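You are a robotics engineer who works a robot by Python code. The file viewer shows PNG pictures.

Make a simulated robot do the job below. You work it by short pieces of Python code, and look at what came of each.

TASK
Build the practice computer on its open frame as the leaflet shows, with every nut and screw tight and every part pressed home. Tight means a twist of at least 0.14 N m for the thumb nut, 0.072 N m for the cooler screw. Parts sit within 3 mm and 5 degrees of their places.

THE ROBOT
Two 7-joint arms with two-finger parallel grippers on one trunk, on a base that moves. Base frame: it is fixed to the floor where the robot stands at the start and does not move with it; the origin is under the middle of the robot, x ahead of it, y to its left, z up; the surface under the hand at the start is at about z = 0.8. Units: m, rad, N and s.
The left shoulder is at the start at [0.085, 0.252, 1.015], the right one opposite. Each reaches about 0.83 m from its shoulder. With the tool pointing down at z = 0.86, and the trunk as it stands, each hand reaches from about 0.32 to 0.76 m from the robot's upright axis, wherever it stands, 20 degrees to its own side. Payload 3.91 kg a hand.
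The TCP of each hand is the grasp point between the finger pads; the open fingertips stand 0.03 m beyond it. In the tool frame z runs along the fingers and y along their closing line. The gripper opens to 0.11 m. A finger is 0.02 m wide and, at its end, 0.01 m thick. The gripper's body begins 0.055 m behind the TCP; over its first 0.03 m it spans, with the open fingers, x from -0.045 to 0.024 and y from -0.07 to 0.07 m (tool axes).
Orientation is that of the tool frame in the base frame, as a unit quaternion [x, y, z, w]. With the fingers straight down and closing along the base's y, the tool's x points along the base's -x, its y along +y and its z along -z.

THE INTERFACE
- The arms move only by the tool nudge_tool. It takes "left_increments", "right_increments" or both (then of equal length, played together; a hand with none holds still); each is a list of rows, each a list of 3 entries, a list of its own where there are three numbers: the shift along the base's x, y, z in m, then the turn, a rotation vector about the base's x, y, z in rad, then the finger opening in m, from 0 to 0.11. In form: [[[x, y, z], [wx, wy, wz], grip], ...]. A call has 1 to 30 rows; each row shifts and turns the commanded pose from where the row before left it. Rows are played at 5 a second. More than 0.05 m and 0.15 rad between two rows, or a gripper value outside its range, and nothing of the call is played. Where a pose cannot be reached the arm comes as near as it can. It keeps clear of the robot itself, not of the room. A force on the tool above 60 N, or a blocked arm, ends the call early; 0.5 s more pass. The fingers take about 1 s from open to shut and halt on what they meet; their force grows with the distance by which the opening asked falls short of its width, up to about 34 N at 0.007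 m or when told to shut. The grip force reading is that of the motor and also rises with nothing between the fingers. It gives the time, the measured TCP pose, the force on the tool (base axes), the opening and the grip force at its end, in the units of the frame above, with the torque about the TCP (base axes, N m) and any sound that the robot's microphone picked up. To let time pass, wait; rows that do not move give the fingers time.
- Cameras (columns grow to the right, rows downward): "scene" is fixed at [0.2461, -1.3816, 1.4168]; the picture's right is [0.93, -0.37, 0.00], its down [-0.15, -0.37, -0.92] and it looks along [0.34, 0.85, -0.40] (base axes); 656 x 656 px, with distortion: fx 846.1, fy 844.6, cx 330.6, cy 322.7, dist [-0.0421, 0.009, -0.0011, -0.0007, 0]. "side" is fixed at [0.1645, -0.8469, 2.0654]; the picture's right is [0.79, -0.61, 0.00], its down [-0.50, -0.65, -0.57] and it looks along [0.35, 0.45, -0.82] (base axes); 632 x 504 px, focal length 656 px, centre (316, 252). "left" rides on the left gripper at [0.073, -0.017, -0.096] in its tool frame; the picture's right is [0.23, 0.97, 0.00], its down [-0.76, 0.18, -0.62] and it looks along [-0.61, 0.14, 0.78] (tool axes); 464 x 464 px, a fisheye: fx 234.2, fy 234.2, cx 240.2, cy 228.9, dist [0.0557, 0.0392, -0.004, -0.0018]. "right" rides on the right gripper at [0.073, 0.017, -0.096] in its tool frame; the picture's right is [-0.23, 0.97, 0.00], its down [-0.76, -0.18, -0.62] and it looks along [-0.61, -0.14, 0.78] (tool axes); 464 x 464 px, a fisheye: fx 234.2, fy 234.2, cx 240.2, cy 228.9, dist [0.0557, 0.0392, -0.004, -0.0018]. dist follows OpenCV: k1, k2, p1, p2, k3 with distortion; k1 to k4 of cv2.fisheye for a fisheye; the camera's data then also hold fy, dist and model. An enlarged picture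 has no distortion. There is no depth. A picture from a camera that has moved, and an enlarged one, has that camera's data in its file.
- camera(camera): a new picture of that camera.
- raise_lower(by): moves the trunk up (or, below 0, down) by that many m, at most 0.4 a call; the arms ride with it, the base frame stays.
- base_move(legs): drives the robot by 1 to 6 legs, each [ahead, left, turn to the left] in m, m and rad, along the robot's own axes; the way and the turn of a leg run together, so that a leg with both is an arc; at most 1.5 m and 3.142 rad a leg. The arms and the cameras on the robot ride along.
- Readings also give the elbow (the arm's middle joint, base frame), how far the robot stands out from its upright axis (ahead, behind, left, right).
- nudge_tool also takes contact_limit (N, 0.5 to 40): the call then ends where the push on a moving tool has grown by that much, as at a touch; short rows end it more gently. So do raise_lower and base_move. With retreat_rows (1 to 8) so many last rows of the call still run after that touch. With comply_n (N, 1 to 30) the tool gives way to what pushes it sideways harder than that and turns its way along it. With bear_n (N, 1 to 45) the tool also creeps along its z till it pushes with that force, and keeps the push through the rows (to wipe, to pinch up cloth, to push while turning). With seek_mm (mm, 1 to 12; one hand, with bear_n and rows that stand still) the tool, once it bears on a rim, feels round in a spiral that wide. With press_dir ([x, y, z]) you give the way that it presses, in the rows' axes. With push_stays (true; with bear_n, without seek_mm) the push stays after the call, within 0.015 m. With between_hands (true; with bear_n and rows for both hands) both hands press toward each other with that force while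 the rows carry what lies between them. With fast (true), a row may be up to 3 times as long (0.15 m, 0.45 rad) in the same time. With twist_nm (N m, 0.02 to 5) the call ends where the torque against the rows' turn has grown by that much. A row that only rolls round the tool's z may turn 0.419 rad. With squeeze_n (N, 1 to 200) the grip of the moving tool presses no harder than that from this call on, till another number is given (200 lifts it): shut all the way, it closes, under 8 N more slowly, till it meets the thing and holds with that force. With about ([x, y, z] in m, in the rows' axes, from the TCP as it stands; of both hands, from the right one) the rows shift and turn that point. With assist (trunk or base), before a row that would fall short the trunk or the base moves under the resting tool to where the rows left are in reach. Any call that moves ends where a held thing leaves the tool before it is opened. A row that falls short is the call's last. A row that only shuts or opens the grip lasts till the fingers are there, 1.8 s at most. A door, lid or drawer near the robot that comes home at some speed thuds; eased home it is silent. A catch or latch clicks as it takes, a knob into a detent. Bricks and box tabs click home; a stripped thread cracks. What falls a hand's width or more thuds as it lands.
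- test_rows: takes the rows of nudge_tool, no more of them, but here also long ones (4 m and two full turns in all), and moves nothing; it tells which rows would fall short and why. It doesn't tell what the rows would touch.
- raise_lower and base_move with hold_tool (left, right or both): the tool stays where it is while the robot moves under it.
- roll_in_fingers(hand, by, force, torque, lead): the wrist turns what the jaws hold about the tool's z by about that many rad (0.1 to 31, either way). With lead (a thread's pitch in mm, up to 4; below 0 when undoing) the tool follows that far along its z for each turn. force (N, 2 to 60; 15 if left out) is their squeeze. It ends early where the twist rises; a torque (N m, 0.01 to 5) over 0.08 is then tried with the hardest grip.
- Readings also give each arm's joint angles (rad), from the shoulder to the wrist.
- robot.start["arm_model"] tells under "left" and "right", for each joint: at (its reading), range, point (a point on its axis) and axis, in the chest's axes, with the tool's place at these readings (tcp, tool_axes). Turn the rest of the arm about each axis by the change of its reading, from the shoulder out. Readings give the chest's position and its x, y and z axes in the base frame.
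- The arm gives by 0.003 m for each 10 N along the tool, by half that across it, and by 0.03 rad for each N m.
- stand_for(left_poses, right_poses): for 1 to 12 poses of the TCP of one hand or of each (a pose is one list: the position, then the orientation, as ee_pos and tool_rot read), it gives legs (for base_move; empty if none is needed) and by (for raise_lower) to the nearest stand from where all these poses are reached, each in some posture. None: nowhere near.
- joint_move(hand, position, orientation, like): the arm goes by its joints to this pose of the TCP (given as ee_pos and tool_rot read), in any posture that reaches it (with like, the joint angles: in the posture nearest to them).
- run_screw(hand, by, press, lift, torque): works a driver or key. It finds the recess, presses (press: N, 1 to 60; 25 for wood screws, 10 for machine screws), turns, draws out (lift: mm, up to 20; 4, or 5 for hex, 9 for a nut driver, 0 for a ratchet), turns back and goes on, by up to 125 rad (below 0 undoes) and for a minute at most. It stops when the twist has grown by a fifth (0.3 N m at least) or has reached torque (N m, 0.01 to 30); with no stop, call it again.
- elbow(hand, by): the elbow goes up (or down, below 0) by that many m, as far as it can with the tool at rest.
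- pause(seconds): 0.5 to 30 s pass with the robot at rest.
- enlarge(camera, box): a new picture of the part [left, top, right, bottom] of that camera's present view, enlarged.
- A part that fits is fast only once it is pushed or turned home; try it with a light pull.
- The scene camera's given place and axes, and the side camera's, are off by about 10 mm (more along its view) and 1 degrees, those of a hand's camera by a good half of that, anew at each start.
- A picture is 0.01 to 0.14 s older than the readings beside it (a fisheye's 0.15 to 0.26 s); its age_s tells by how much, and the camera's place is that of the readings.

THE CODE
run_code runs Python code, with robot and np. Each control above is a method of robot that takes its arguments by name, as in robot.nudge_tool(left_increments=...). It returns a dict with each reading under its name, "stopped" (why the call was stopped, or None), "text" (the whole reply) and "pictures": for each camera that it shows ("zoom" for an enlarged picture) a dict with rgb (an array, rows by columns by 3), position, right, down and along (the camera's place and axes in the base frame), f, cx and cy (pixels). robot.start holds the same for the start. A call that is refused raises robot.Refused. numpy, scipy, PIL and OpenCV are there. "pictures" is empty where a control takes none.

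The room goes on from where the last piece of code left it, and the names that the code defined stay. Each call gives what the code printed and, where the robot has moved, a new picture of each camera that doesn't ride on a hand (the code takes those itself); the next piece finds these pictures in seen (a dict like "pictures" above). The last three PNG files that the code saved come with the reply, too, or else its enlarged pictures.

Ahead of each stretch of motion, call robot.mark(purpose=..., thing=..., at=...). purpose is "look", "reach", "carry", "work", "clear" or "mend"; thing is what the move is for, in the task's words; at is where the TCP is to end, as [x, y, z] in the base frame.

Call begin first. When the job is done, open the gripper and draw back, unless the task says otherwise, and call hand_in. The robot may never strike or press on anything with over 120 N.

Request:
begin()

```text
The code runs in /workdir/runs/start0.
t: 0.0
left_ee_pos: [0.4759, 0.0462, 1.0593]
left_tool_rot: [0.0, 1.0, 0.0, 0.0]
left_wrist_force: [-0.7, 1.0, 0.5]
left_moment: [-0.03, -0.04, -0.01]
left_width: 0.1098
left_finger_force: 0.1
left_joint angles: [2.459, 0.267, -1.215, 1.545, -1.288, 1.993, -1.754]
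left_elbow: [0.3993, 0.3137, 1.1162]
right_ee_pos: [0.3915, -0.2422, 1.0628]
right_tool_rot: [0.0, 1.0, -0.001, 0.0]
right_wrist_force: [-0.3, -0.5, -0.7]
right_moment: [0.0, 0.02, -0.01]
right_width: 0.1099
right_finger_force: 0.0
right_joint angles: [2.553, 0.904, -1.222, 2.035, 2.11, -2.011, 1.295]
right_elbow: [0.2945, -0.4964, 1.1082]
trunk travel left (down, up): [-0.275, 0.239]
robot x, y, heading: [-0.0031, -0.0008, 0.001]
stands out: [0.522, 0.319, 0.385, 0.569]
chest position: [0.0681, 0.0003, 1.0264]
chest axes: [[0.82, 0.0, -0.5723], [0.0, 1.0, 0.0], [0.5723, 0.0, 0.82]]
at 0 s; pictures: scene, side
```

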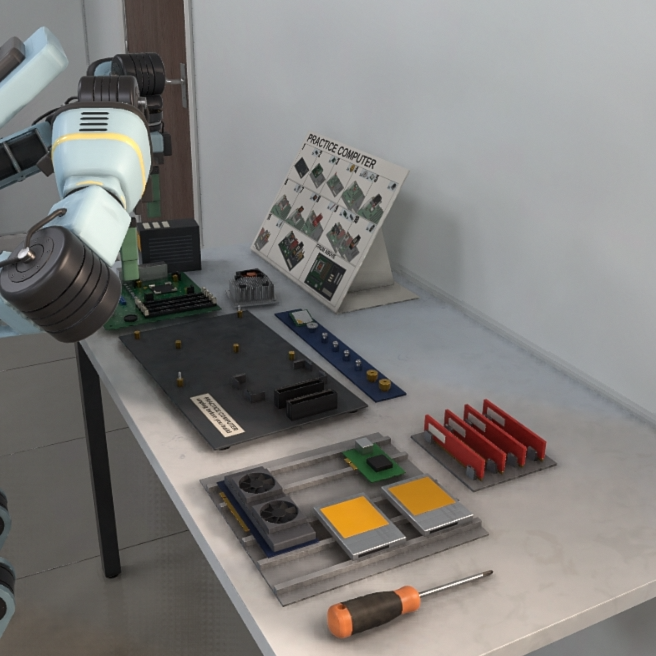

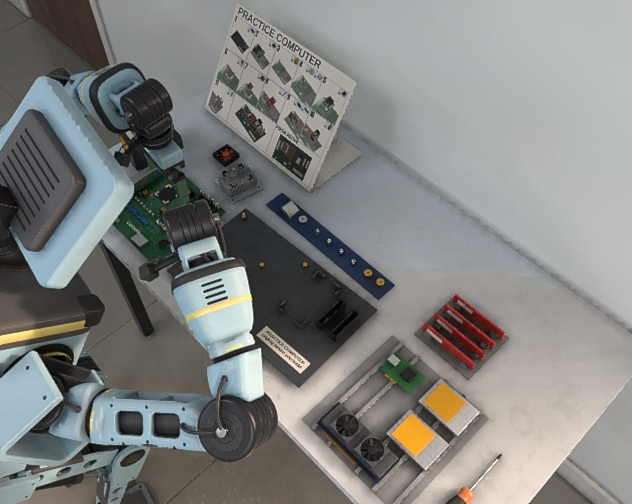

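```python
from PIL import Image
import cv2, json
def save(p,name,scale=1):
    im=Image.fromarray(p['rgb'])
    if scale!=1: im=im.resize((int(im.width*scale),int(im.height*scale)),Image.LANCZOS)
    im.save(name)
r=robot.enlarge(camera='side',box=[200,0,370,190]); save(r['pictures']['zoom'],'a.png'); print(r['text'], r['pictures']['zoom']['rgb'].shape)
r=robot.enlarge(camera='scene',box=[245,125,415,315]); save(r['pictures']['zoom'],'b.png')
print(robot.start.keys()); print(robot.start['arm_model'])
print({k:v for k,v in r['pictures']['zoom'].items() if k!='rgb'})
print({k:v for k,v in robot.start['pictures']['scene'].items() if k!='rgb'})
```

```text
2.65 times; it has an f, cx and cy of its own (504, 632, 3)
dict_keys(['stopped', 'text', 't', 'left_ee_pos', 'left_tool_rot', 'left_wrist_force', 'left_moment', 'left_width', 'left_finger_force', 'left_joint angles', 'left_elbow', 'right_ee_pos', 'right_tool_rot', 'right_wrist_force', 'right_moment', 'right_width', 'right_finger_force', 'right_joint angles', 'right_elbow', 'trunk travel left (down, up)', 'robot x, y, heading', 'stands out', 'chest position', 'chest axes', 'pictures', 'arm_model'])
{'left': {'at': [2.45865, 0.26704, -1.2151, 1.54479, -1.28805, 1.99264, -1.75353], 'range': [[-1.15192, 2.96706], [-0.40143, 2.56563], [-2.56563, 2.56563], [0.03491, 2.51327], [-2.86234, 2.86234], [-2.00713, 2.00713], [-3.00197, 3.00197]], 'point': [[0.02, 0.182, 0.0], [0.02, 0.252, 0.0], [0.0808, 0.2783, 0.0747], [0.2192, 0.3127, 0.2613], [0.2279, 0.2332, 0.3258], [0.2074, 0.0458, 0.4159], [0.2389, 0.0458, 0.3708]], 'axis': [[0.0, -1.0, 0.0], [-0.7757, 0.0, 0.6311], [-0.6087, -0.2639, -0.7482], [0.7851, -0.3358, -0.5204], [0.098, 0.897, -0.431], [0.8063, 0.1823, 0.5627], [-0.5723, 0.0002, 0.82]], 'slides': [False, False, False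, False, False, False, False], 'tcp': [0.3161, 0.0457, 0.2601], 'tool_axes': [[-0.82, -0.0005, -0.5723], [-0.0003, 1.0, -0.0004], [0.5723, -0.0002, -0.82]]}, 'right': {'at': [2.55359, 0.90426, -1.22156, 2.03418, 2.10993, -2.0101, 1.29556], 'range': [[-1.15192, 2.96706], [-0.40143, 2.56563], [-2.56563, 2.56563], [0.03491, 2.51327], [-2.86234, 2.86234], [-2.00713, 2.00713], [-3.00197, 3.00197]], 'point': [[0.02, -0.182, 0.0], [0.02, -0.252, 0.0], [0.0542, -0.3305, 0.0514], [0.1379, -0.4961, 0.1953], [0.1447, -0.4238, 0.268], [0.136, -0.2419, 0.3703], [0.1675, -0.2419, 0.3252]], 'axis': [[0.0, -1.0, 0.0], [0.832, 0.0, -0.5547], [0.343, -0.7859, 0.5145], [-0.931, -0.2116, 0.2974], [-0.0416, 0.871, 0.4895], [0.7891, -0.2718, 0.5508], [0.5723, 0.0, -0.82]], 'slides': [False, False, False, False, False, False, False], 'tcp': [0.2447, -0.2419, 0.2145], 'tool_axes': [[-0.82, 0.0001, -0.5723], [0.0001, 1.0, 0.0], [0.5723, 0.0, -0.82]]}}
{'position': array([ 0.2461, -1.3816,  1.4168]), 'right': array([ 0.9281, -0.3722,  0.    ]), 'down': array([-0.1472, -0.367 , -0.9185]), 'along': array([ 0.3419,  0.8525, -0.3954]), 'f': 2909.5, 'cx': 329.8, 'cy': 682.4, 'age_s': 0.081}
{'position': array([ 0.2461, -1.3816,  1.4168]), 'right': array([ 0.9281, -0.3722,  0.    ]), 'down': array([-0.1472, -0.367 , -0.9185]), 'along': array([ 0.3419,  0.8525, -0.3954]), 'f': 846.1, 'cx': 330.6, 'cy': 322.7, 'fy': 844.6, 'dist': array([-0.0421,  0.009 , -0.0011, -0.0007,  0.    ]), 'model': 'radial', 'age_s': 0.081}
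at 0 s; pictures: a.png, b.png
```

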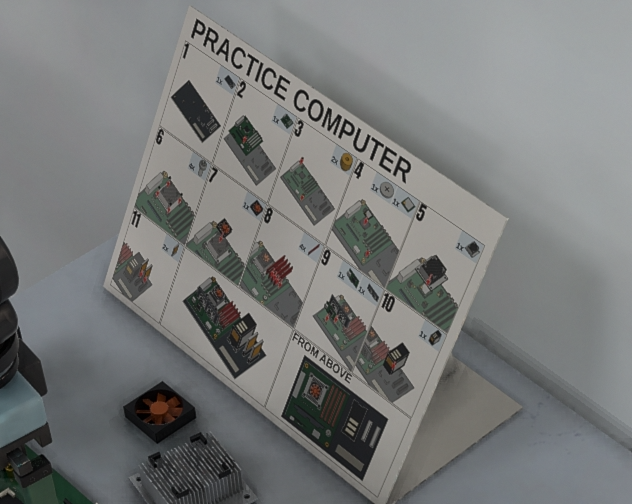

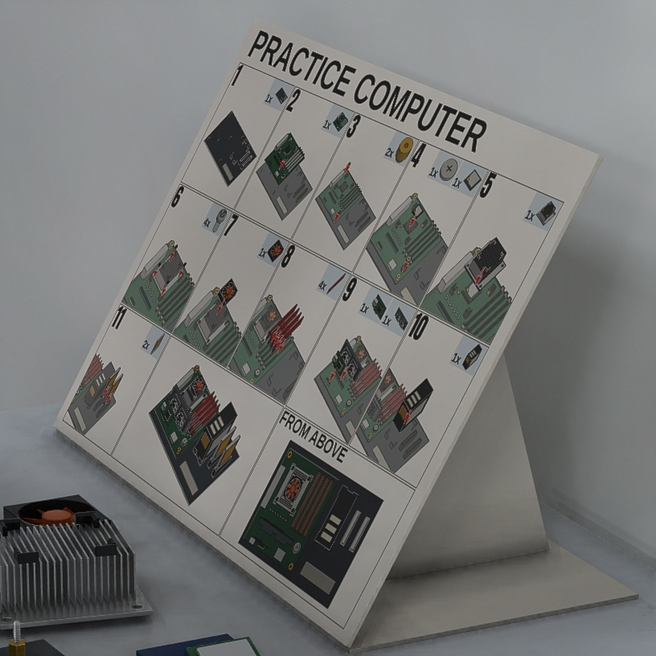

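```python
r=robot.camera(camera='left'); pl=r['pictures']['left']; save(pl,'a.png',2)
r=robot.camera(camera='right'); pr=r['pictures']['right']; save(pr,'b.png',2)
print({k:v for k,v in pl.items() if k!='rgb'})
print({k:v for k,v in pr.items() if k!='rgb'})
```

```text
{'position': array([0.403 , 0.0278, 1.1541]), 'right': array([-2.274e-01,  9.738e-01,  8.000e-04]), 'down': array([0.7615, 0.1773, 0.6234]), 'along': array([ 0.607 ,  0.1424, -0.7819]), 'f': 234.2, 'cx': 240.2, 'cy': 228.9, 'fy': 234.2, 'dist': array([ 0.0557,  0.0392, -0.004 , -0.0018]), 'model': 'fisheye', 'age_s': 0.22}
{'position': array([ 0.3184, -0.2247,  1.1593]), 'right': array([2.258e-01, 9.741e-01, 1.000e-04]), 'down': array([ 0.7625, -0.1768,  0.6224]), 'along': array([ 0.6063, -0.1405, -0.7827]), 'f': 234.2, 'cx': 240.2, 'cy': 228.9, 'fy': 234.2, 'dist': array([ 0.0557,  0.0392, -0.004 , -0.0018]), 'model': 'fisheye', 'age_s': 0.189}
at 0 s; pictures: a.png, b.png
```

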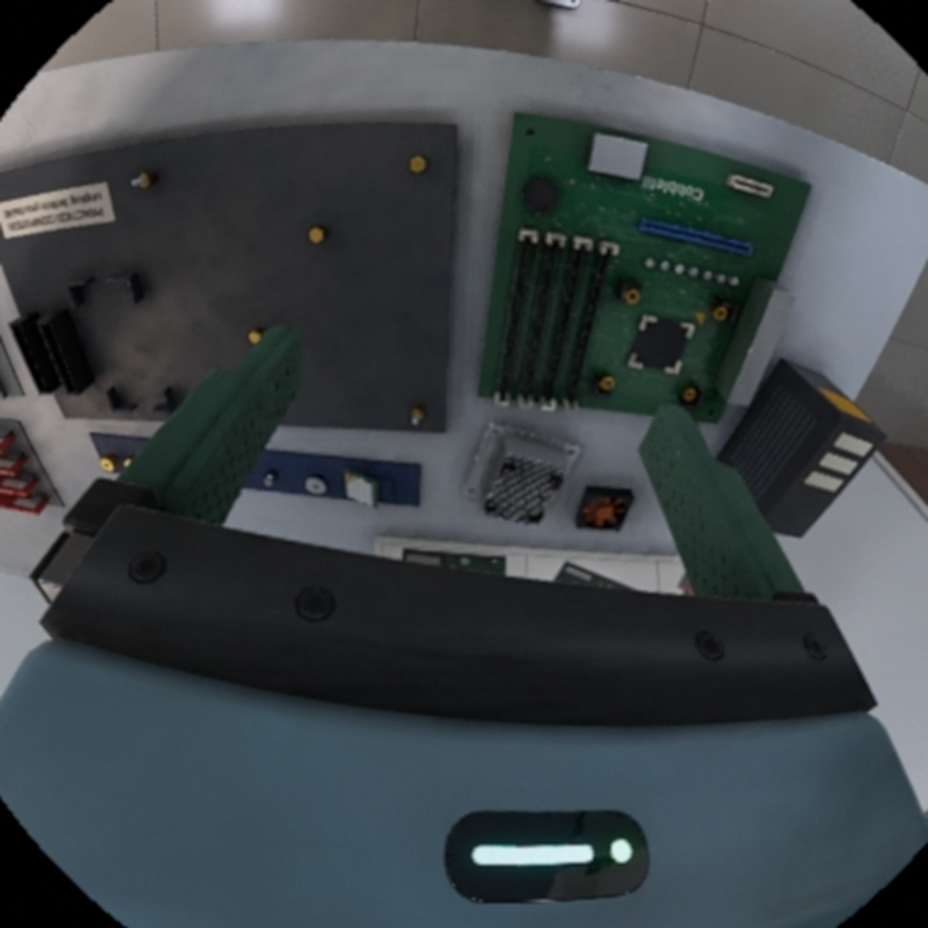

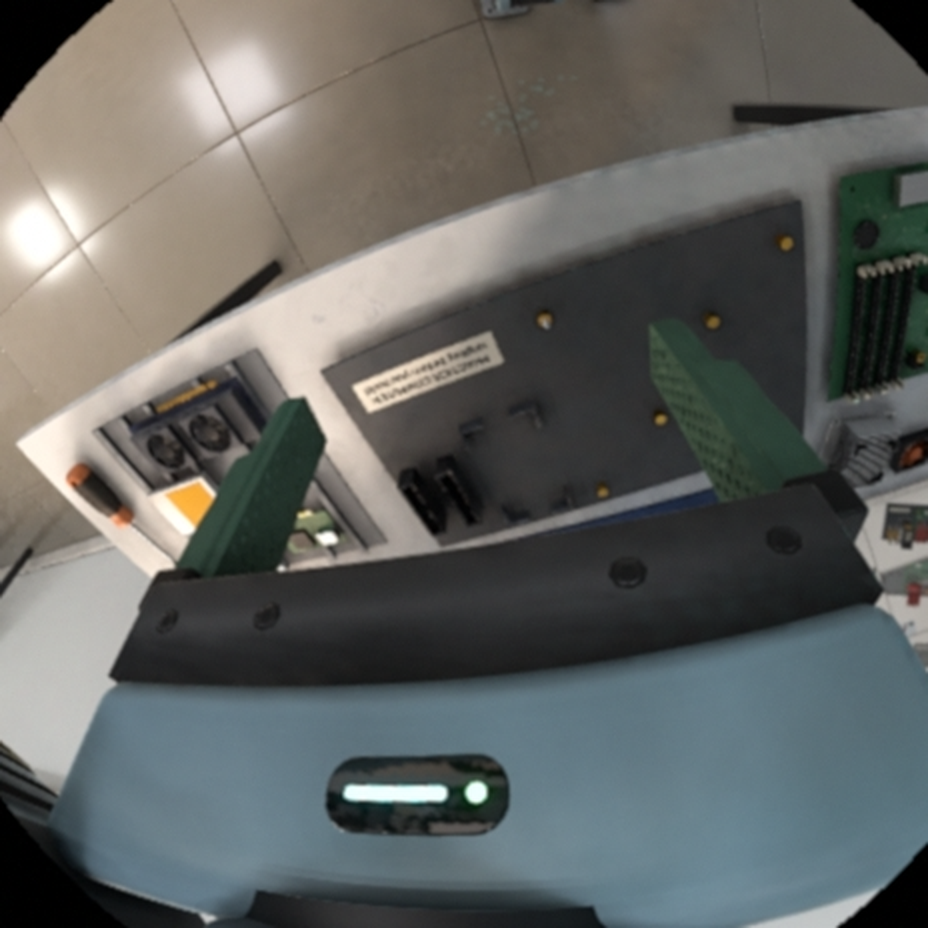

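```python
def proj(p,X):
    X=np.atleast_2d(np.array(X,float))
    d=X-p['position']
    x=d@p['right']; y=d@p['down']; z=d@p['along']
    f=p['f']; fy=p.get('fy',f)
    m=p.get('model')
    if m=='fisheye':
        r=np.hypot(x,y); th=np.arctan2(r,z); k=p['dist']
        thd=th*(1+k[0]*th**2+k[1]*th**4+k[2]*th**6+k[3]*th**8)
        u=p['cx']+f*thd*x/np.maximum(r,1e-9); v=p['cy']+fy*thd*y/np.maximum(r,1e-9)
    else:
        a=x/z; b=y/z
        if 'dist' in p:
            k1,k2,p1,p2,k3=p['dist']; r2=a*a+b*b; s=1+k1*r2+k2*r2**2+k3*r2**3
            a,b=a*s+2*p1*a*b+p2*(r2+2*a*a), b*s+p1*(r2+2*b*b)+2*p2*a*b
        u=p['cx']+f*a; v=p['cy']+fy*b
    return np.stack([u,v],-1)
def ray(p,u,v):
    f=p['f']; fy=p.get('fy',f); m=p.get('model')
    a=(u-p['cx'])/f; b=(v-p['cy'])/fy
    if m=='fisheye':
        k=p['dist']; thd=np.hypot(a,b); th=thd
        for _ in range(30):
            g=th*(1+k[0]*th**2+k[1]*th**4+k[2]*th**6+k[3]*th**8)-thd
            dg=1+3*k[0]*th**2+5*k[1]*th**4+7*k[2]*th**6+9*k[3]*th**8
            th-=g/dg
        s=np.sin(th)/max(thd,1e-9); d=np.array([a*s,b*s,np.cos(th)])
    else:
        if 'dist' in p:
            k1,k2,p1,p2,k3=p['dist']; a0,b0=a,b
            for _ in range(20):
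                r2=a*a+b*b; s=1+k1*r2+k2*r2**2+k3*r2**3
                a,b=(a0-2*p1*a*b-p2*(r2+2*a*a))/s,(b0-p1*(r2+2*b*b)-2*p2*a*b)/s
        d=np.array([a,b,1.])
    w=d[0]*p['right']+d[1]*p['down']+d[2]*p['along']
    return w/np.linalg.norm(w)
def onz(p,u,v,z):
    d=ray(p,u,v); t=(z-p['position'][2])/d[2]; return p['position']+t*d
def tri(*obs):
    A=np.zeros((3,3)); b=np.zeros(3); L=[]
    for p,u,v in obs:
        d=ray(p,u,v); M=np.eye(3)-np.outer(d,d); A+=M; b+=M@p['position']; L.append((M,p['position']))
    X=np.linalg.solve(A,b)
    return X,[round(float(np.linalg.norm(M@(X-o))),4) for M,o in L]
def zoom(cam,box):
    return robot.enlarge(camera=cam,box=[int(x) for x in box])['pictures']['zoom']
def warp(p,O,ex,ey,w,h,res):
    # picture of plane O+ex*i+ey*j ; w,h in m
    W=int(round(w/res)); H=int(round(h/res))
    i,j=np.meshgrid((np.arange(W)+.5)*res,(np.arange(H)+.5)*res)
    X=np.array(O)+i[...,None]*np.array(ex)+j[...,None]*np.array(ey)
    uv=proj(p,X.reshape(-1,3)).reshape(H,W,2).astype(np.float32)
    out=cv2.remap(p['rgb'],uv[...,0],uv[...,1],cv2.INTER_CUBIC)
    hh,ww=p['rgb'].shape[:2]
    m=(uv[...,0]>1)&(uv[...,0]<ww-2)&(uv[...,1]>1)&(uv[...,1]<hh-2)
    return out,m
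S0=robot.start['pictures']['scene']; D0=robot.start['pictures']['side']
zs=zoom('side',[200,0,370,190]); zc=zoom('scene',[245,125,415,315])
C=[]
for a,b in [((192,6),(253,21)),((509,218),(602,155)),((391,503),(351,650)),((104,290),(55,430))]:
    X,e=tri((zs,*a),(zc,*b)); print(X,e); C.append(X)
```

```text
[0.91864812 0.4513954  1.05318999] [0.0074, 0.0074]
[0.96910681 0.03399712 1.04864794] [0.0059, 0.0059]
[0.81997976 0.01773072 0.78554138] [0.0002, 0.0002]
[0.7627914  0.42726472 0.79412518] [0.0085, 0.0085]
at 0 s; pictures: 006_zoom.png, 007_zoom.png
```

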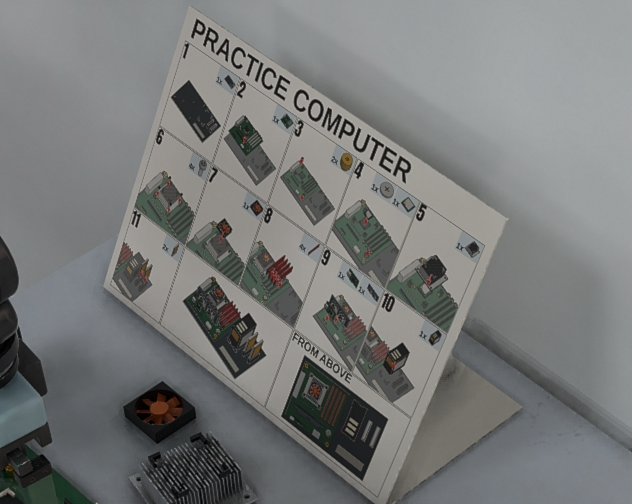

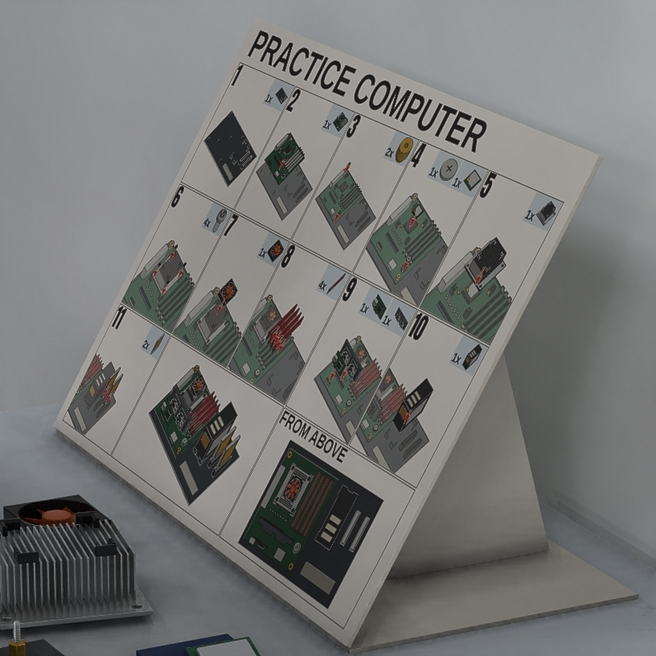

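```python
def leaf_mosaic(cam,zp,corners,res=0.00025):
    # homography on rays from leaflet coords
    W,H=0.42,0.297
    src=np.float32([[0,0],[W,0],[W,H],[0,H]])
    Hm=cv2.getPerspectiveTransform(src,np.float32(corners))
    full=S0 if cam=='scene' else D0
    nx,ny=int(W/res),int(H/res)
    i,j=np.meshgrid((np.arange(nx)+.5)*res,(np.arange(ny)+.5)*res)
    uv=cv2.perspectiveTransform(np.stack([i,j],-1).reshape(-1,1,2),Hm.astype(float)).reshape(-1,2)
    a=(uv[:,0]-zp['cx'])/zp['f']; b=(uv[:,1]-zp['cy'])/zp['f']
    X=zp['position']+a[:,None]*zp['right']+b[:,None]*zp['down']+zp['along']
    fu=proj(full,X)
    x0,y0=fu.min(0); x1,y1=fu.max(0)
    hh,ww=full['rgb'].shape[:2]; bw,bh=ww/6,hh/6
    acc=np.zeros((ny,nx,3)); wt=np.zeros((ny,nx))
    for bx in np.linspace(x0-3,x1+3-bw,2):
        for by in np.linspace(max(y0-3,0),y1+3-bh,3):
            z=zoom(cam,[bx,by,bx+bw,by+bh])
            q=proj(z,X).reshape(ny,nx,2).astype(np.float32)
            o=cv2.remap(z['rgb'],q[...,0],q[...,1],cv2.INTER_CUBIC)
            m=(q[...,0]>2)&(q[...,0]<ww-3)&(q[...,1]>2)&(q[...,1]<hh-3)
            acc+=o*m[...,None]; wt+=m
    return np.clip(acc/np.maximum(wt,1)[...,None]*1.4,0,255).astype(np.uint8)
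Ls=leaf_mosaic('side',zs,[(192,6),(509,218),(391,503),(104,290)])
Lc=leaf_mosaic('scene',zc,[(253,21),(602,155),(351,650),(55,430)])
Image.fromarray(Ls).save('a.png'); Image.fromarray(Lc).save('b.png')
```

```text
at 0 s; pictures: a.png, b.png
```

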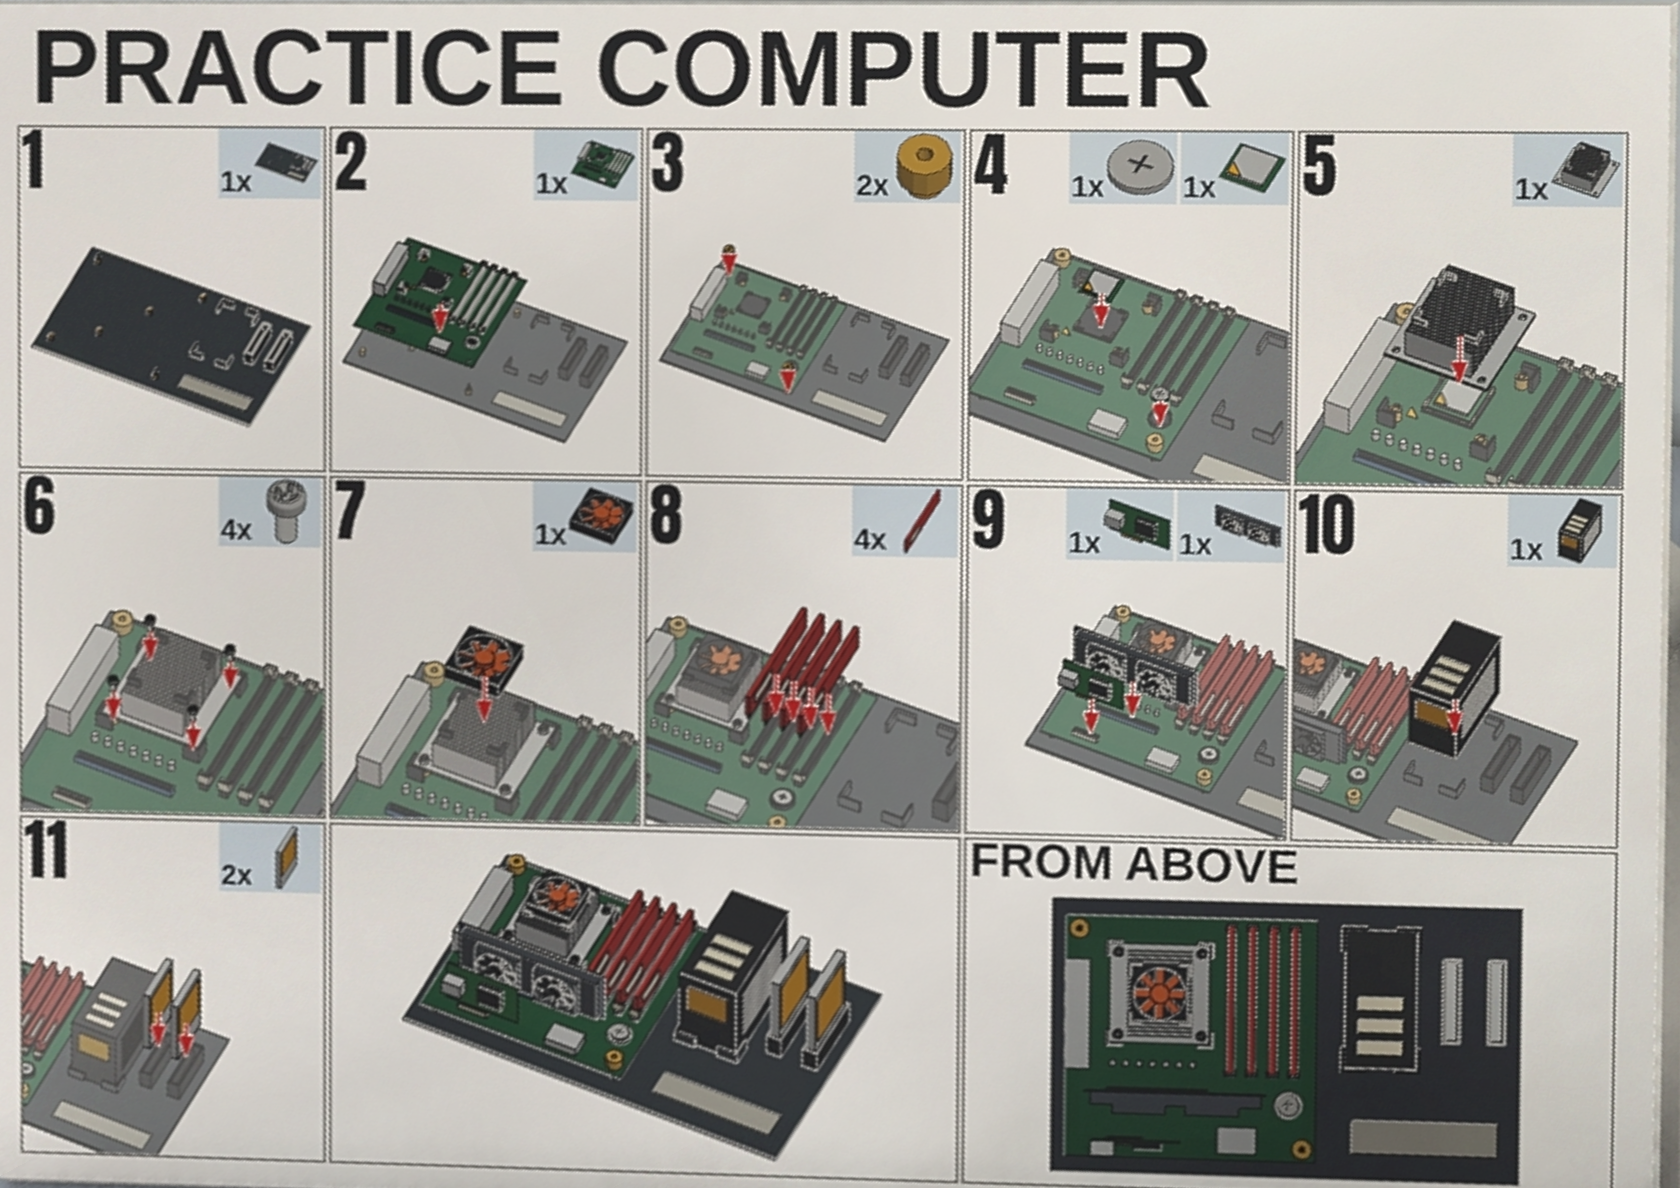

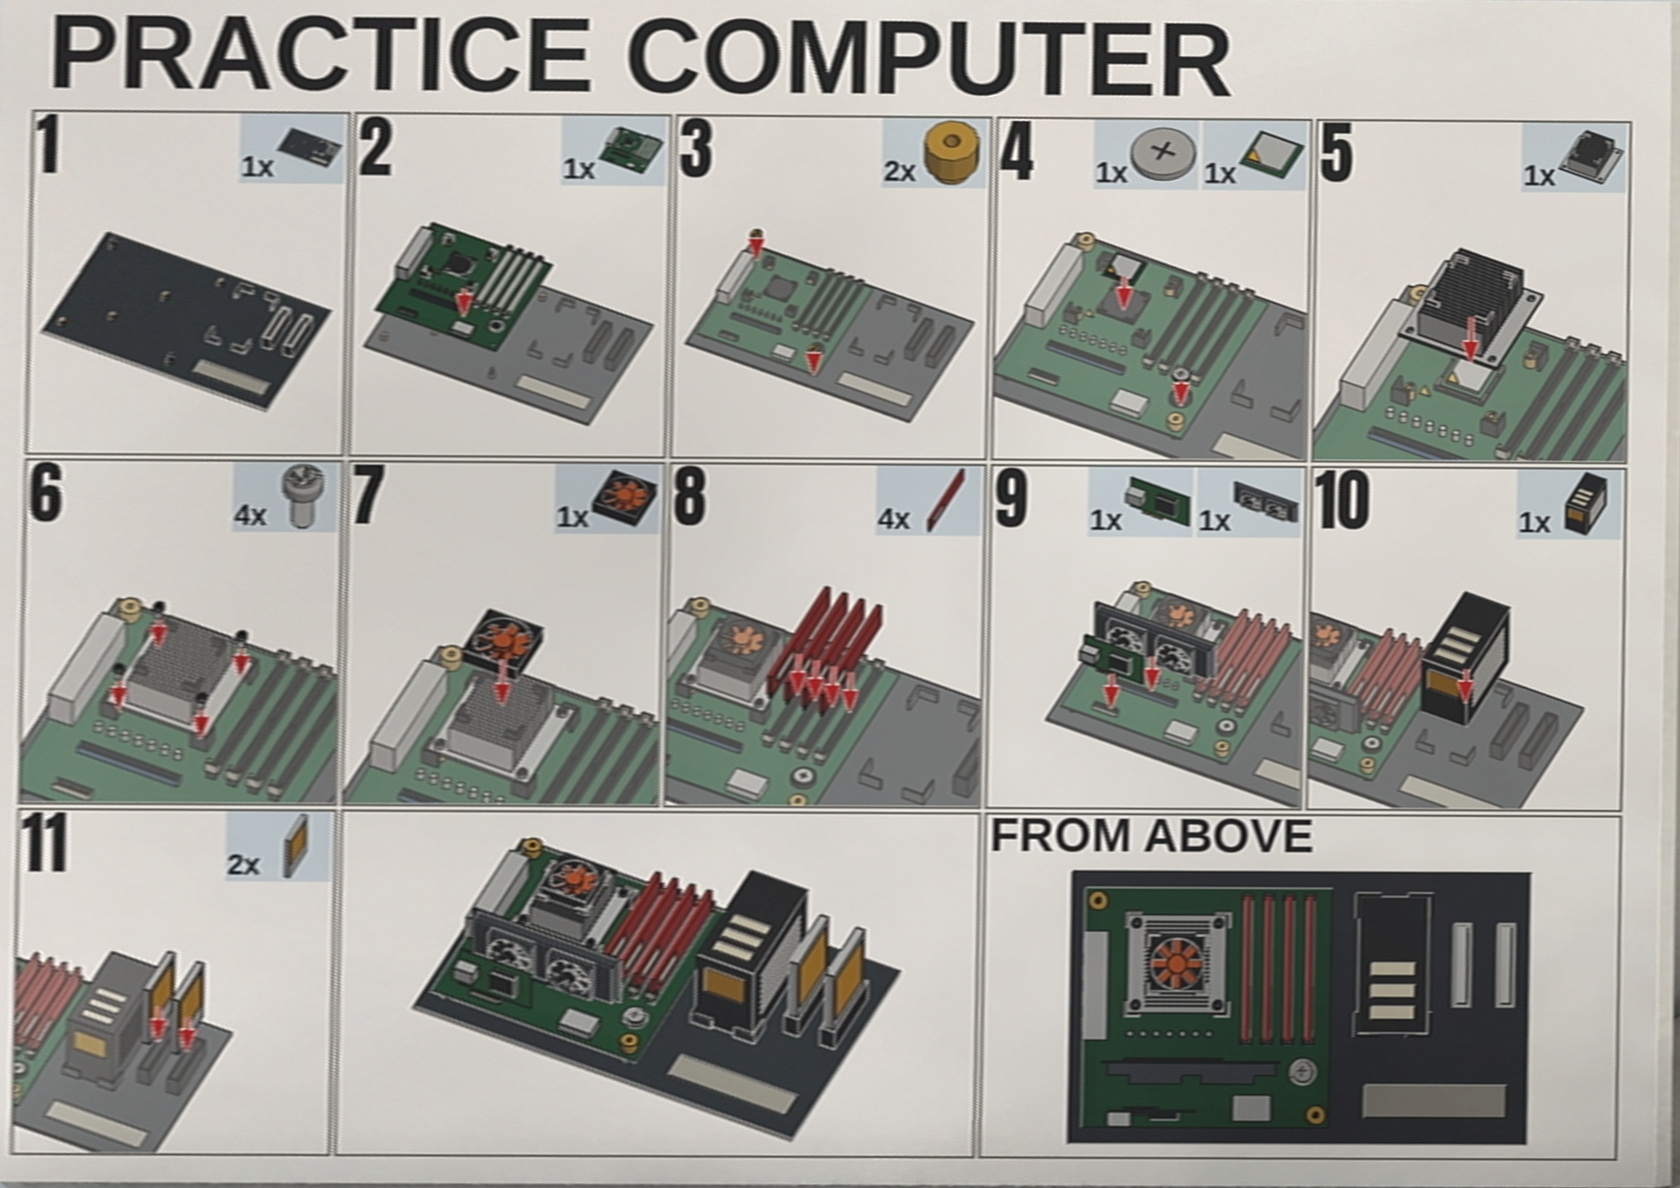

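```python
def tile(ims,name,cols=2,scale=1):
    ims=[i['rgb'] if isinstance(i,dict) else i for i in ims]
    h=max(i.shape[0] for i in ims); w=max(i.shape[1] for i in ims)
    rows=(len(ims)+cols-1)//cols
    o=np.zeros((rows*h,cols*w,3),np.uint8)
    for k,i in enumerate(ims):
        o[(k//cols)*h:(k//cols)*h+i.shape[0],(k%cols)*w:(k%cols)*w+i.shape[1]]=i
    im=Image.fromarray(o)
    if scale!=1: im=im.resize((int(im.width*scale),int(im.height*scale)),Image.LANCZOS)
    im.save(name)
Z={}
Z['c1']=zoom('scene',[100,215,220,335]);Z['c2']=zoom('scene',[215,250,325,360]);Z['c3']=zoom('scene',[300,305,410,415]);Z['c4']=zoom('scene',[225,340,345,460])
tile([Z['c1'],Z['c2'],Z['c3'],Z['c4']],'a.png')
Z['c5']=zoom('scene',[410,370,560,520]);Z['c6']=zoom('scene',[195,445,345,595]);Z['c7']=zoom('scene',[310,420,490,600]);Z['c8']=zoom('scene',[320,476,500,656])
tile([Z['c5'],Z['c6'],Z['c7'],Z['c8']],'b.png')
```

```text
at 0 s; pictures: a.png, b.png
```

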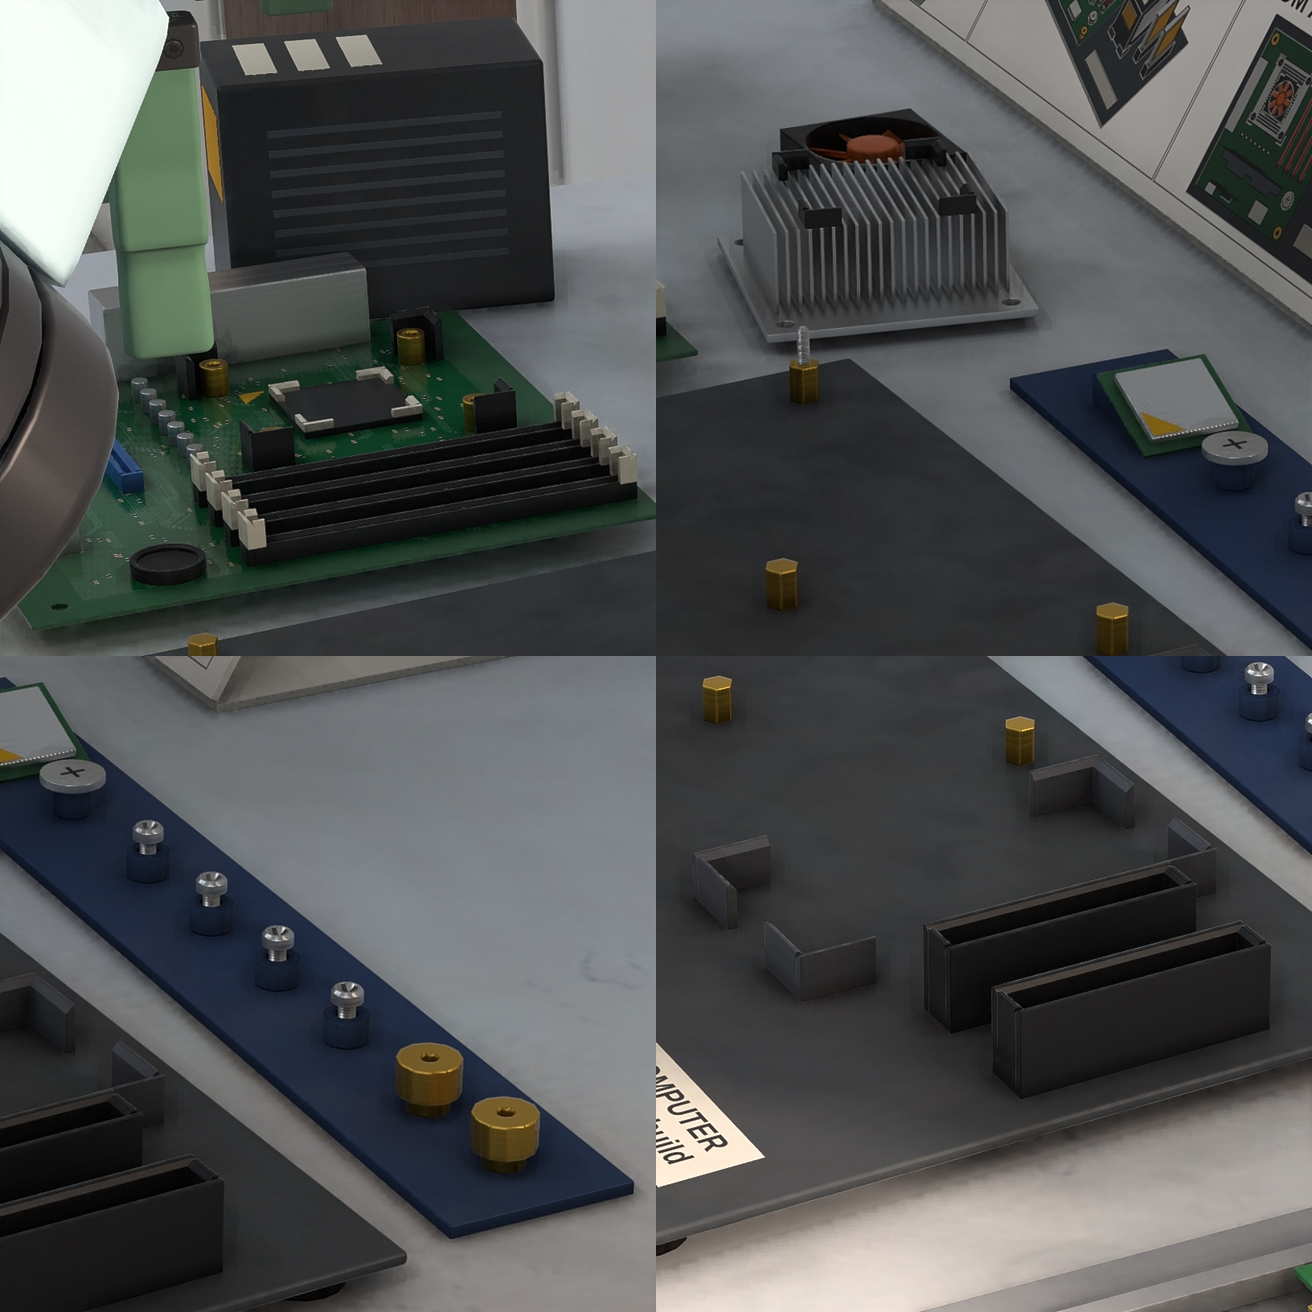

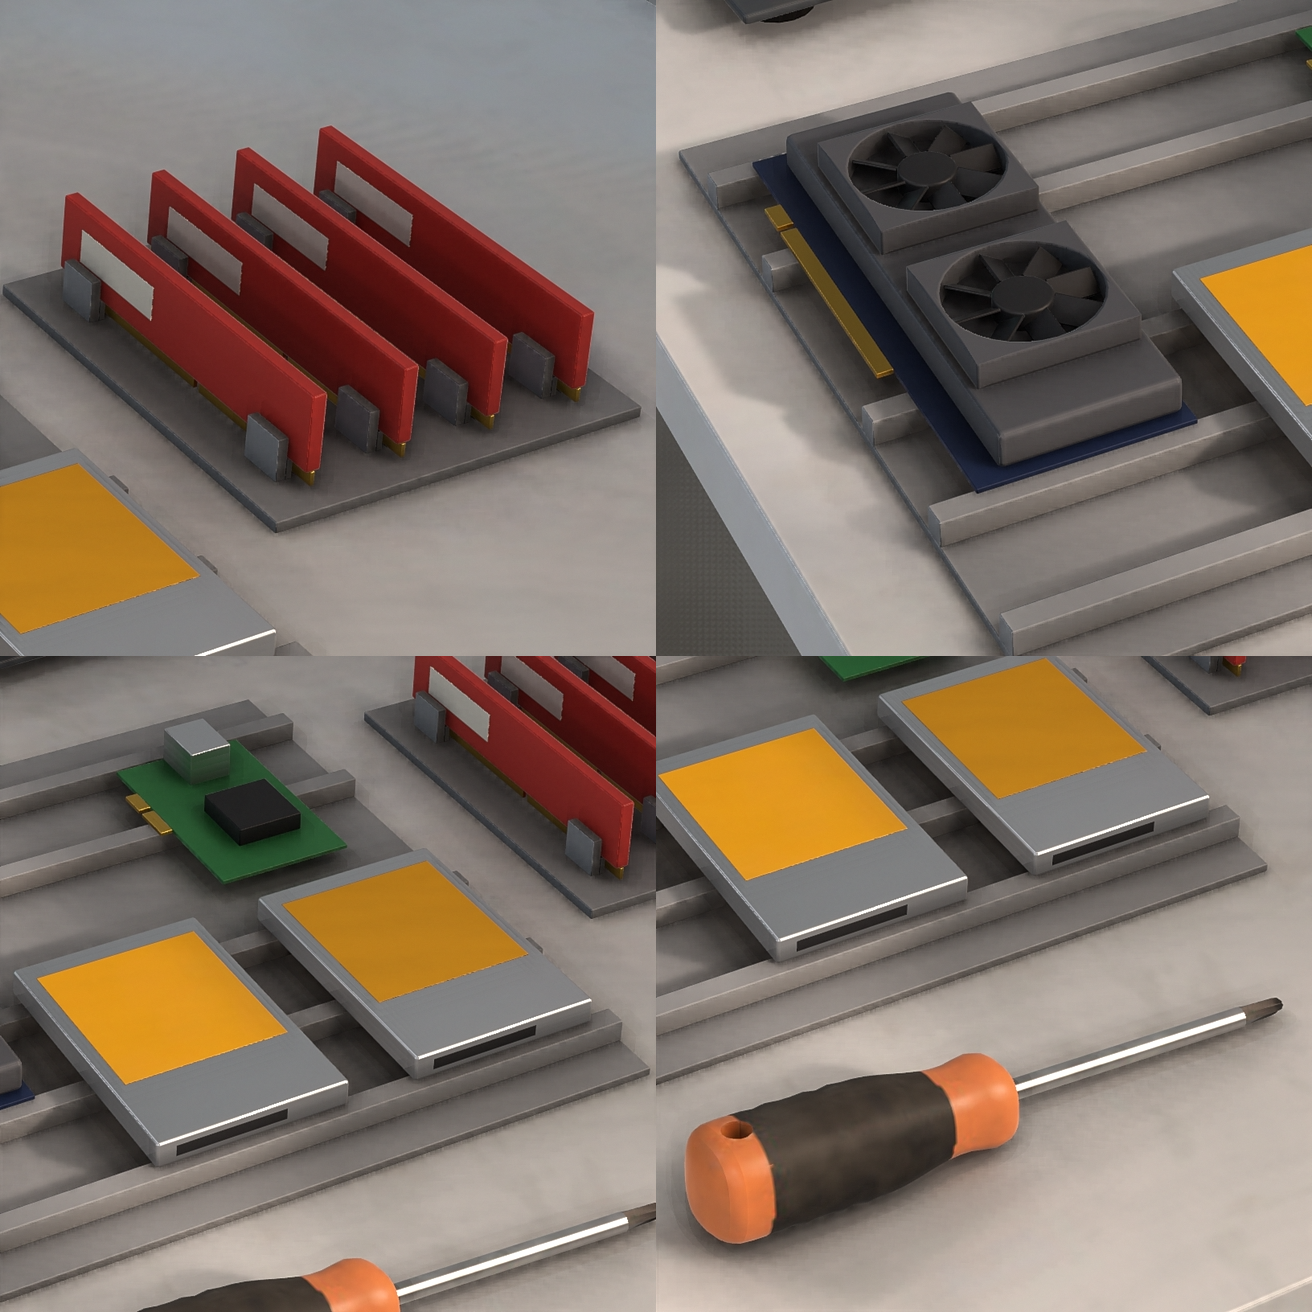

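```python
Z['d1']=zoom('side',[110,140,270,268]);Z['d2']=zoom('side',[260,185,400,297]);Z['d3']=zoom('side',[255,255,385,359]);Z['d4']=zoom('side',[400,285,520,381])
Z['d5']=zoom('side',[300,385,440,497]);Z['d6']=zoom('side',[360,345,500,457])
tile([Z['d%d'%i] for i in range(1,7)],'a.png')
Z['l1']=zoom('left',[230,45,420,235]);Z['l2']=zoom('left',[220,170,340,290]);Z['l3']=zoom('left',[330,160,450,280]);Z['l4']=zoom('left',[35,170,215,300])
tile([Z['l%d'%i] for i in range(1,5)],'b.png',scale=1.5)
```

```text
at 0 s; pictures: a.png, b.png
```

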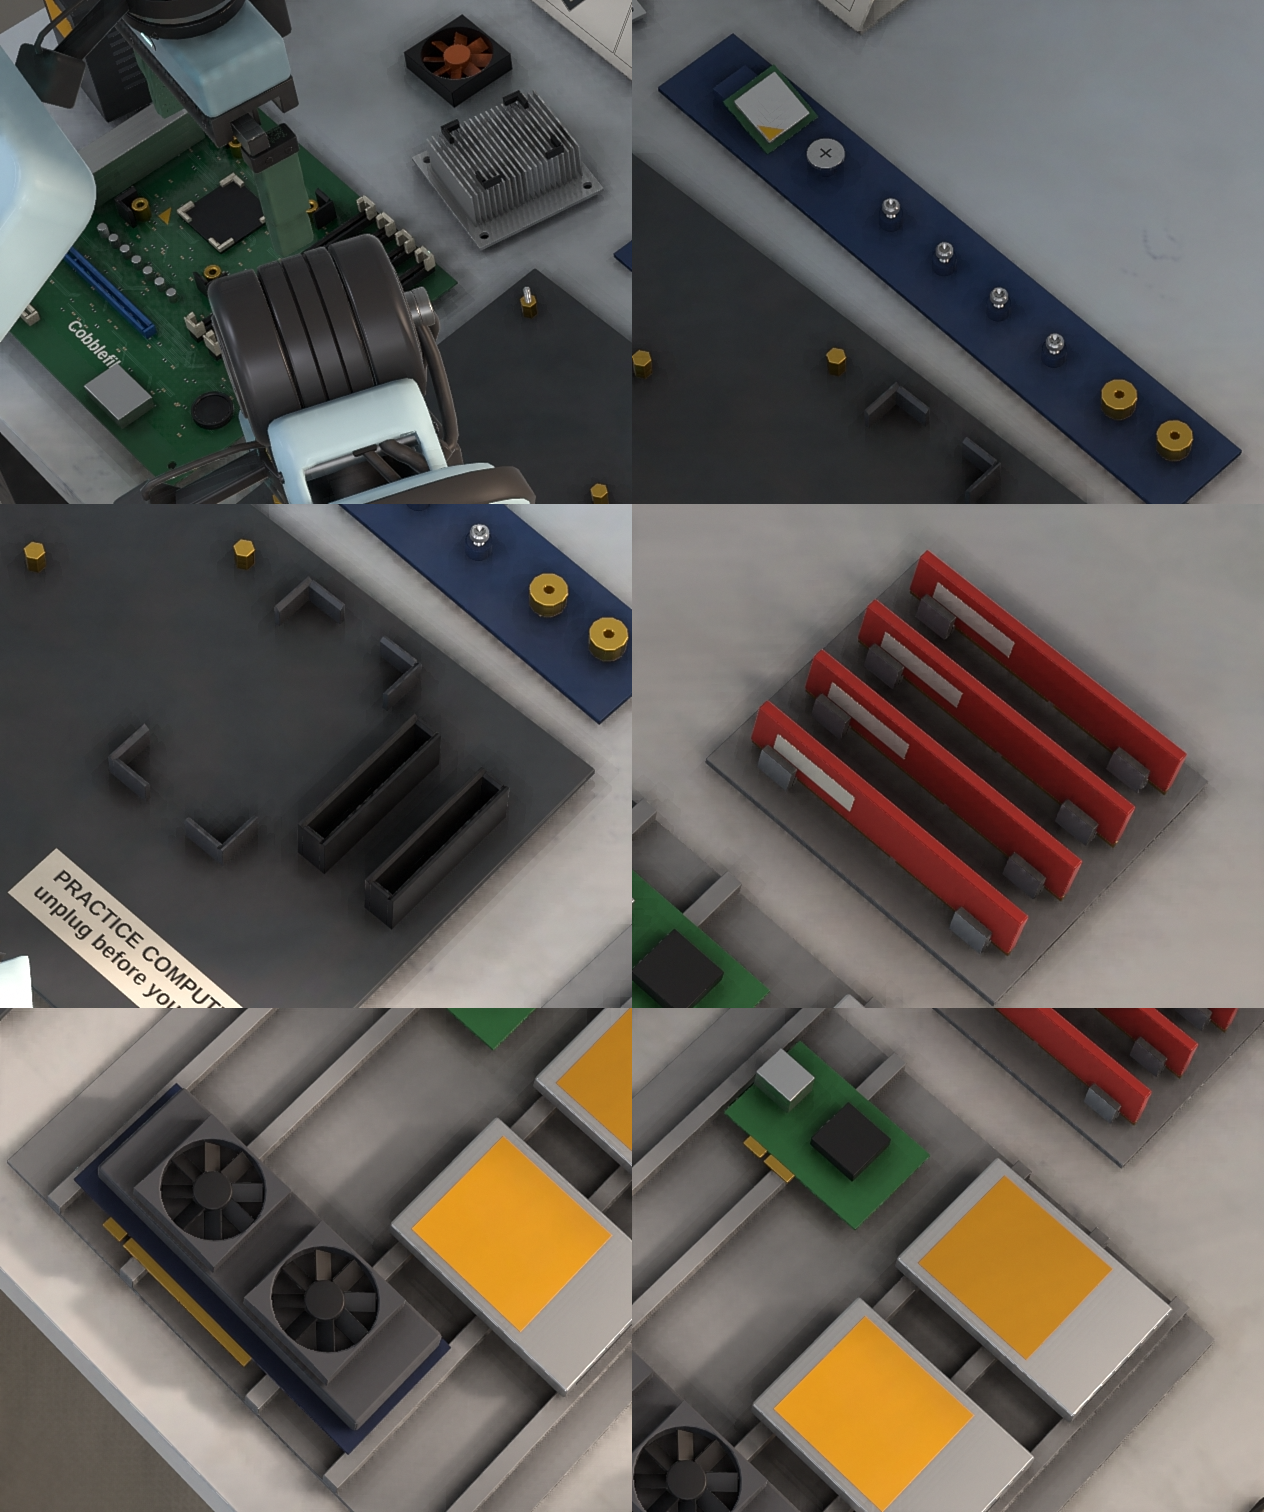

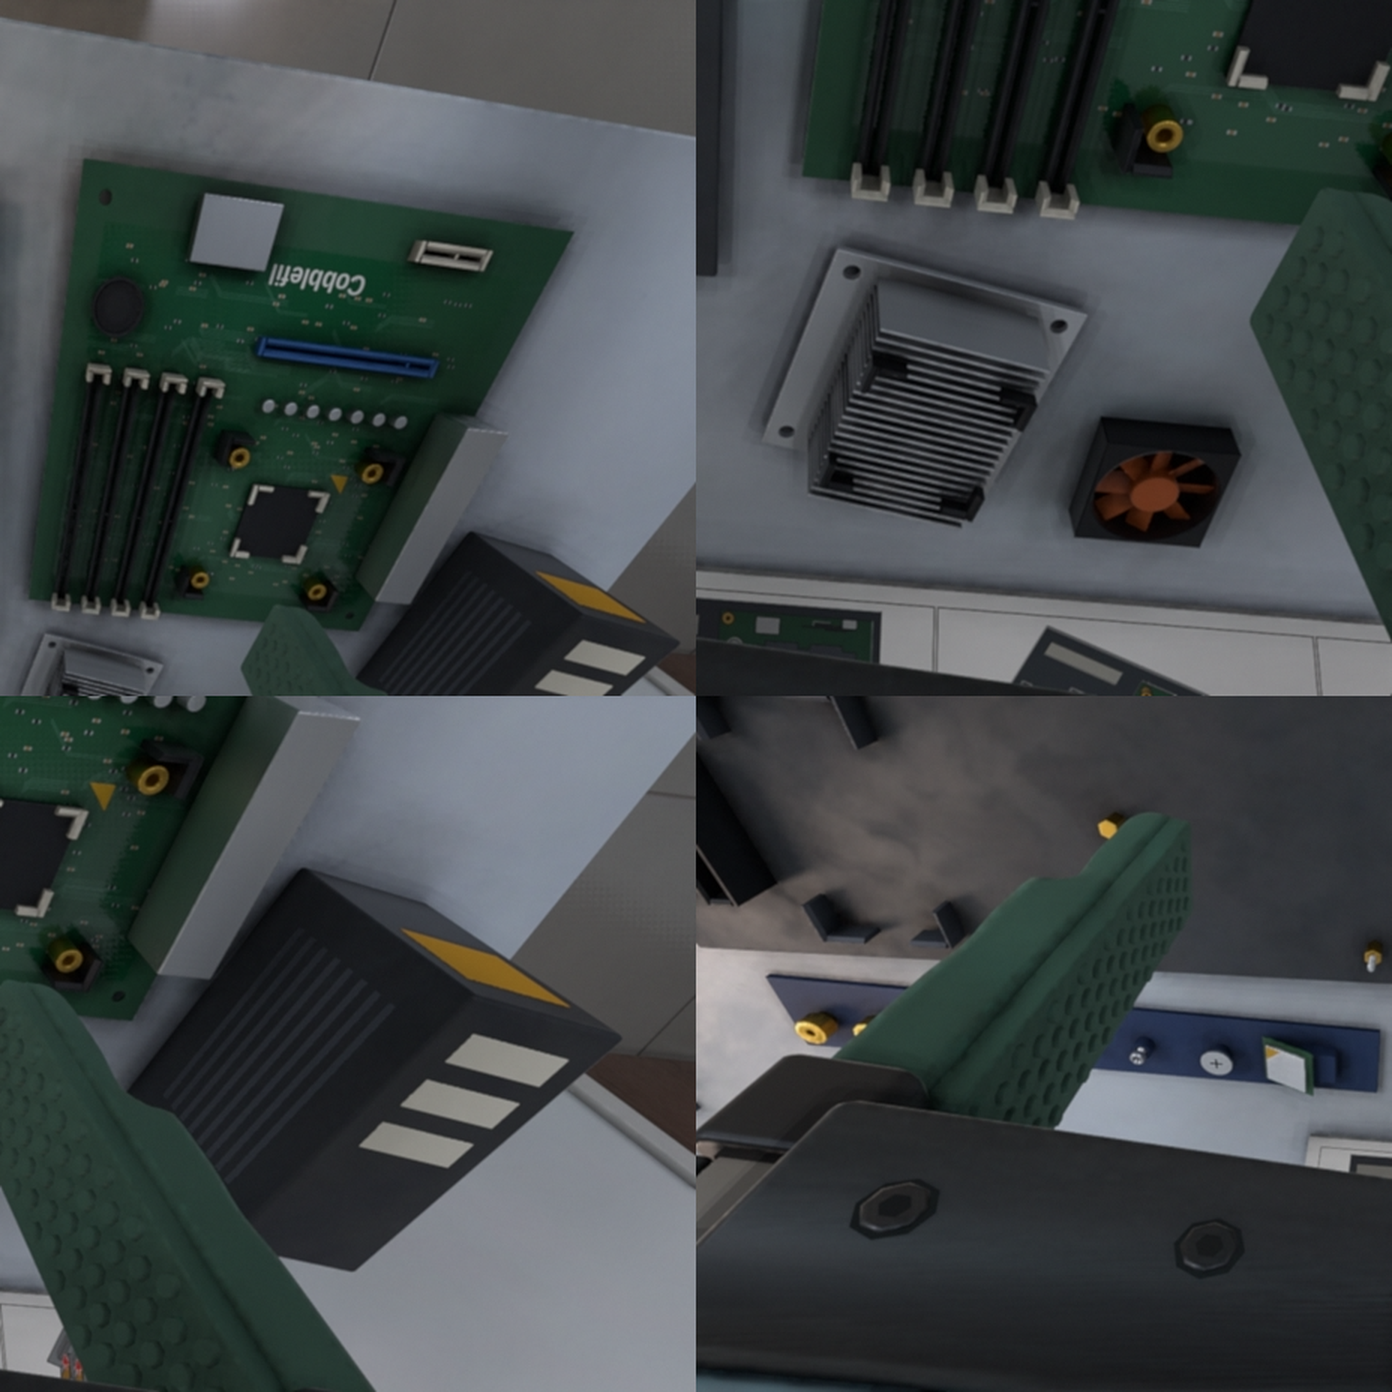

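```python
import time
from scipy.spatial.transform import Rotation as Rot
print({k:v for k,v in Z['l1'].items() if k!='rgb'})
print({k:v for k,v in Z['l4'].items() if k!='rgb'})
t=time.time(); z=zoom('left',[230,45,307,122]); print(time.time()-t, z['f'], z['rgb'].shape)
t=time.time(); z=zoom('side',[230,45,335,129]); print(time.time()-t, z['f'], z['rgb'].shape)
r=robot.camera(camera='left'); print(r.keys(), r['text'])
print({k:v for k,v in r['pictures']['left'].items() if k!='rgb'})
print(robot.start['left_ee_pos'],robot.start['left_tool_rot'])
print([m for m in dir(robot) if not m.startswith('_')])
```

```text
{'position': array([0.403 , 0.0278, 1.1541]), 'right': array([-2.274e-01,  9.738e-01,  8.000e-04]), 'down': array([0.7615, 0.1773, 0.6234]), 'along': array([ 0.607 ,  0.1424, -0.7819]), 'f': 399.5, 'cx': 21.4, 'cy': 451.4, 'age_s': 0.22}
{'position': array([0.403 , 0.0278, 1.1541]), 'right': array([-2.274e-01,  9.738e-01,  8.000e-04]), 'down': array([0.7615, 0.1773, 0.6234]), 'along': array([ 0.607 ,  0.1424, -0.7819]), 'f': 455.7, 'cx': 512.9, 'cy': 215.8, 'age_s': 0.22}
2.001511812210083 975.2 (464, 464, 3)
1.2237420082092285 3938.5 (504, 632, 3)
dict_keys(['stopped', 'text', 'taken', 'pictures']) taken
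{'position': array([0.403 , 0.0278, 1.1541]), 'right': array([-2.274e-01,  9.738e-01,  8.000e-04]), 'down': array([0.7615, 0.1773, 0.6234]), 'along': array([ 0.607 ,  0.1424, -0.7819]), 'f': 234.2, 'cx': 240.2, 'cy': 228.9, 'fy': 234.2, 'dist': array([ 0.0557,  0.0392, -0.004 , -0.0018]), 'model': 'fisheye', 'age_s': 0.22}
[0.4759, 0.0462, 1.0593] [0.0, 1.0, 0.0, 0.0]
['Refused', 'start']
at 0 s; pictures: 038_zoom.png, 039_zoom.png
```

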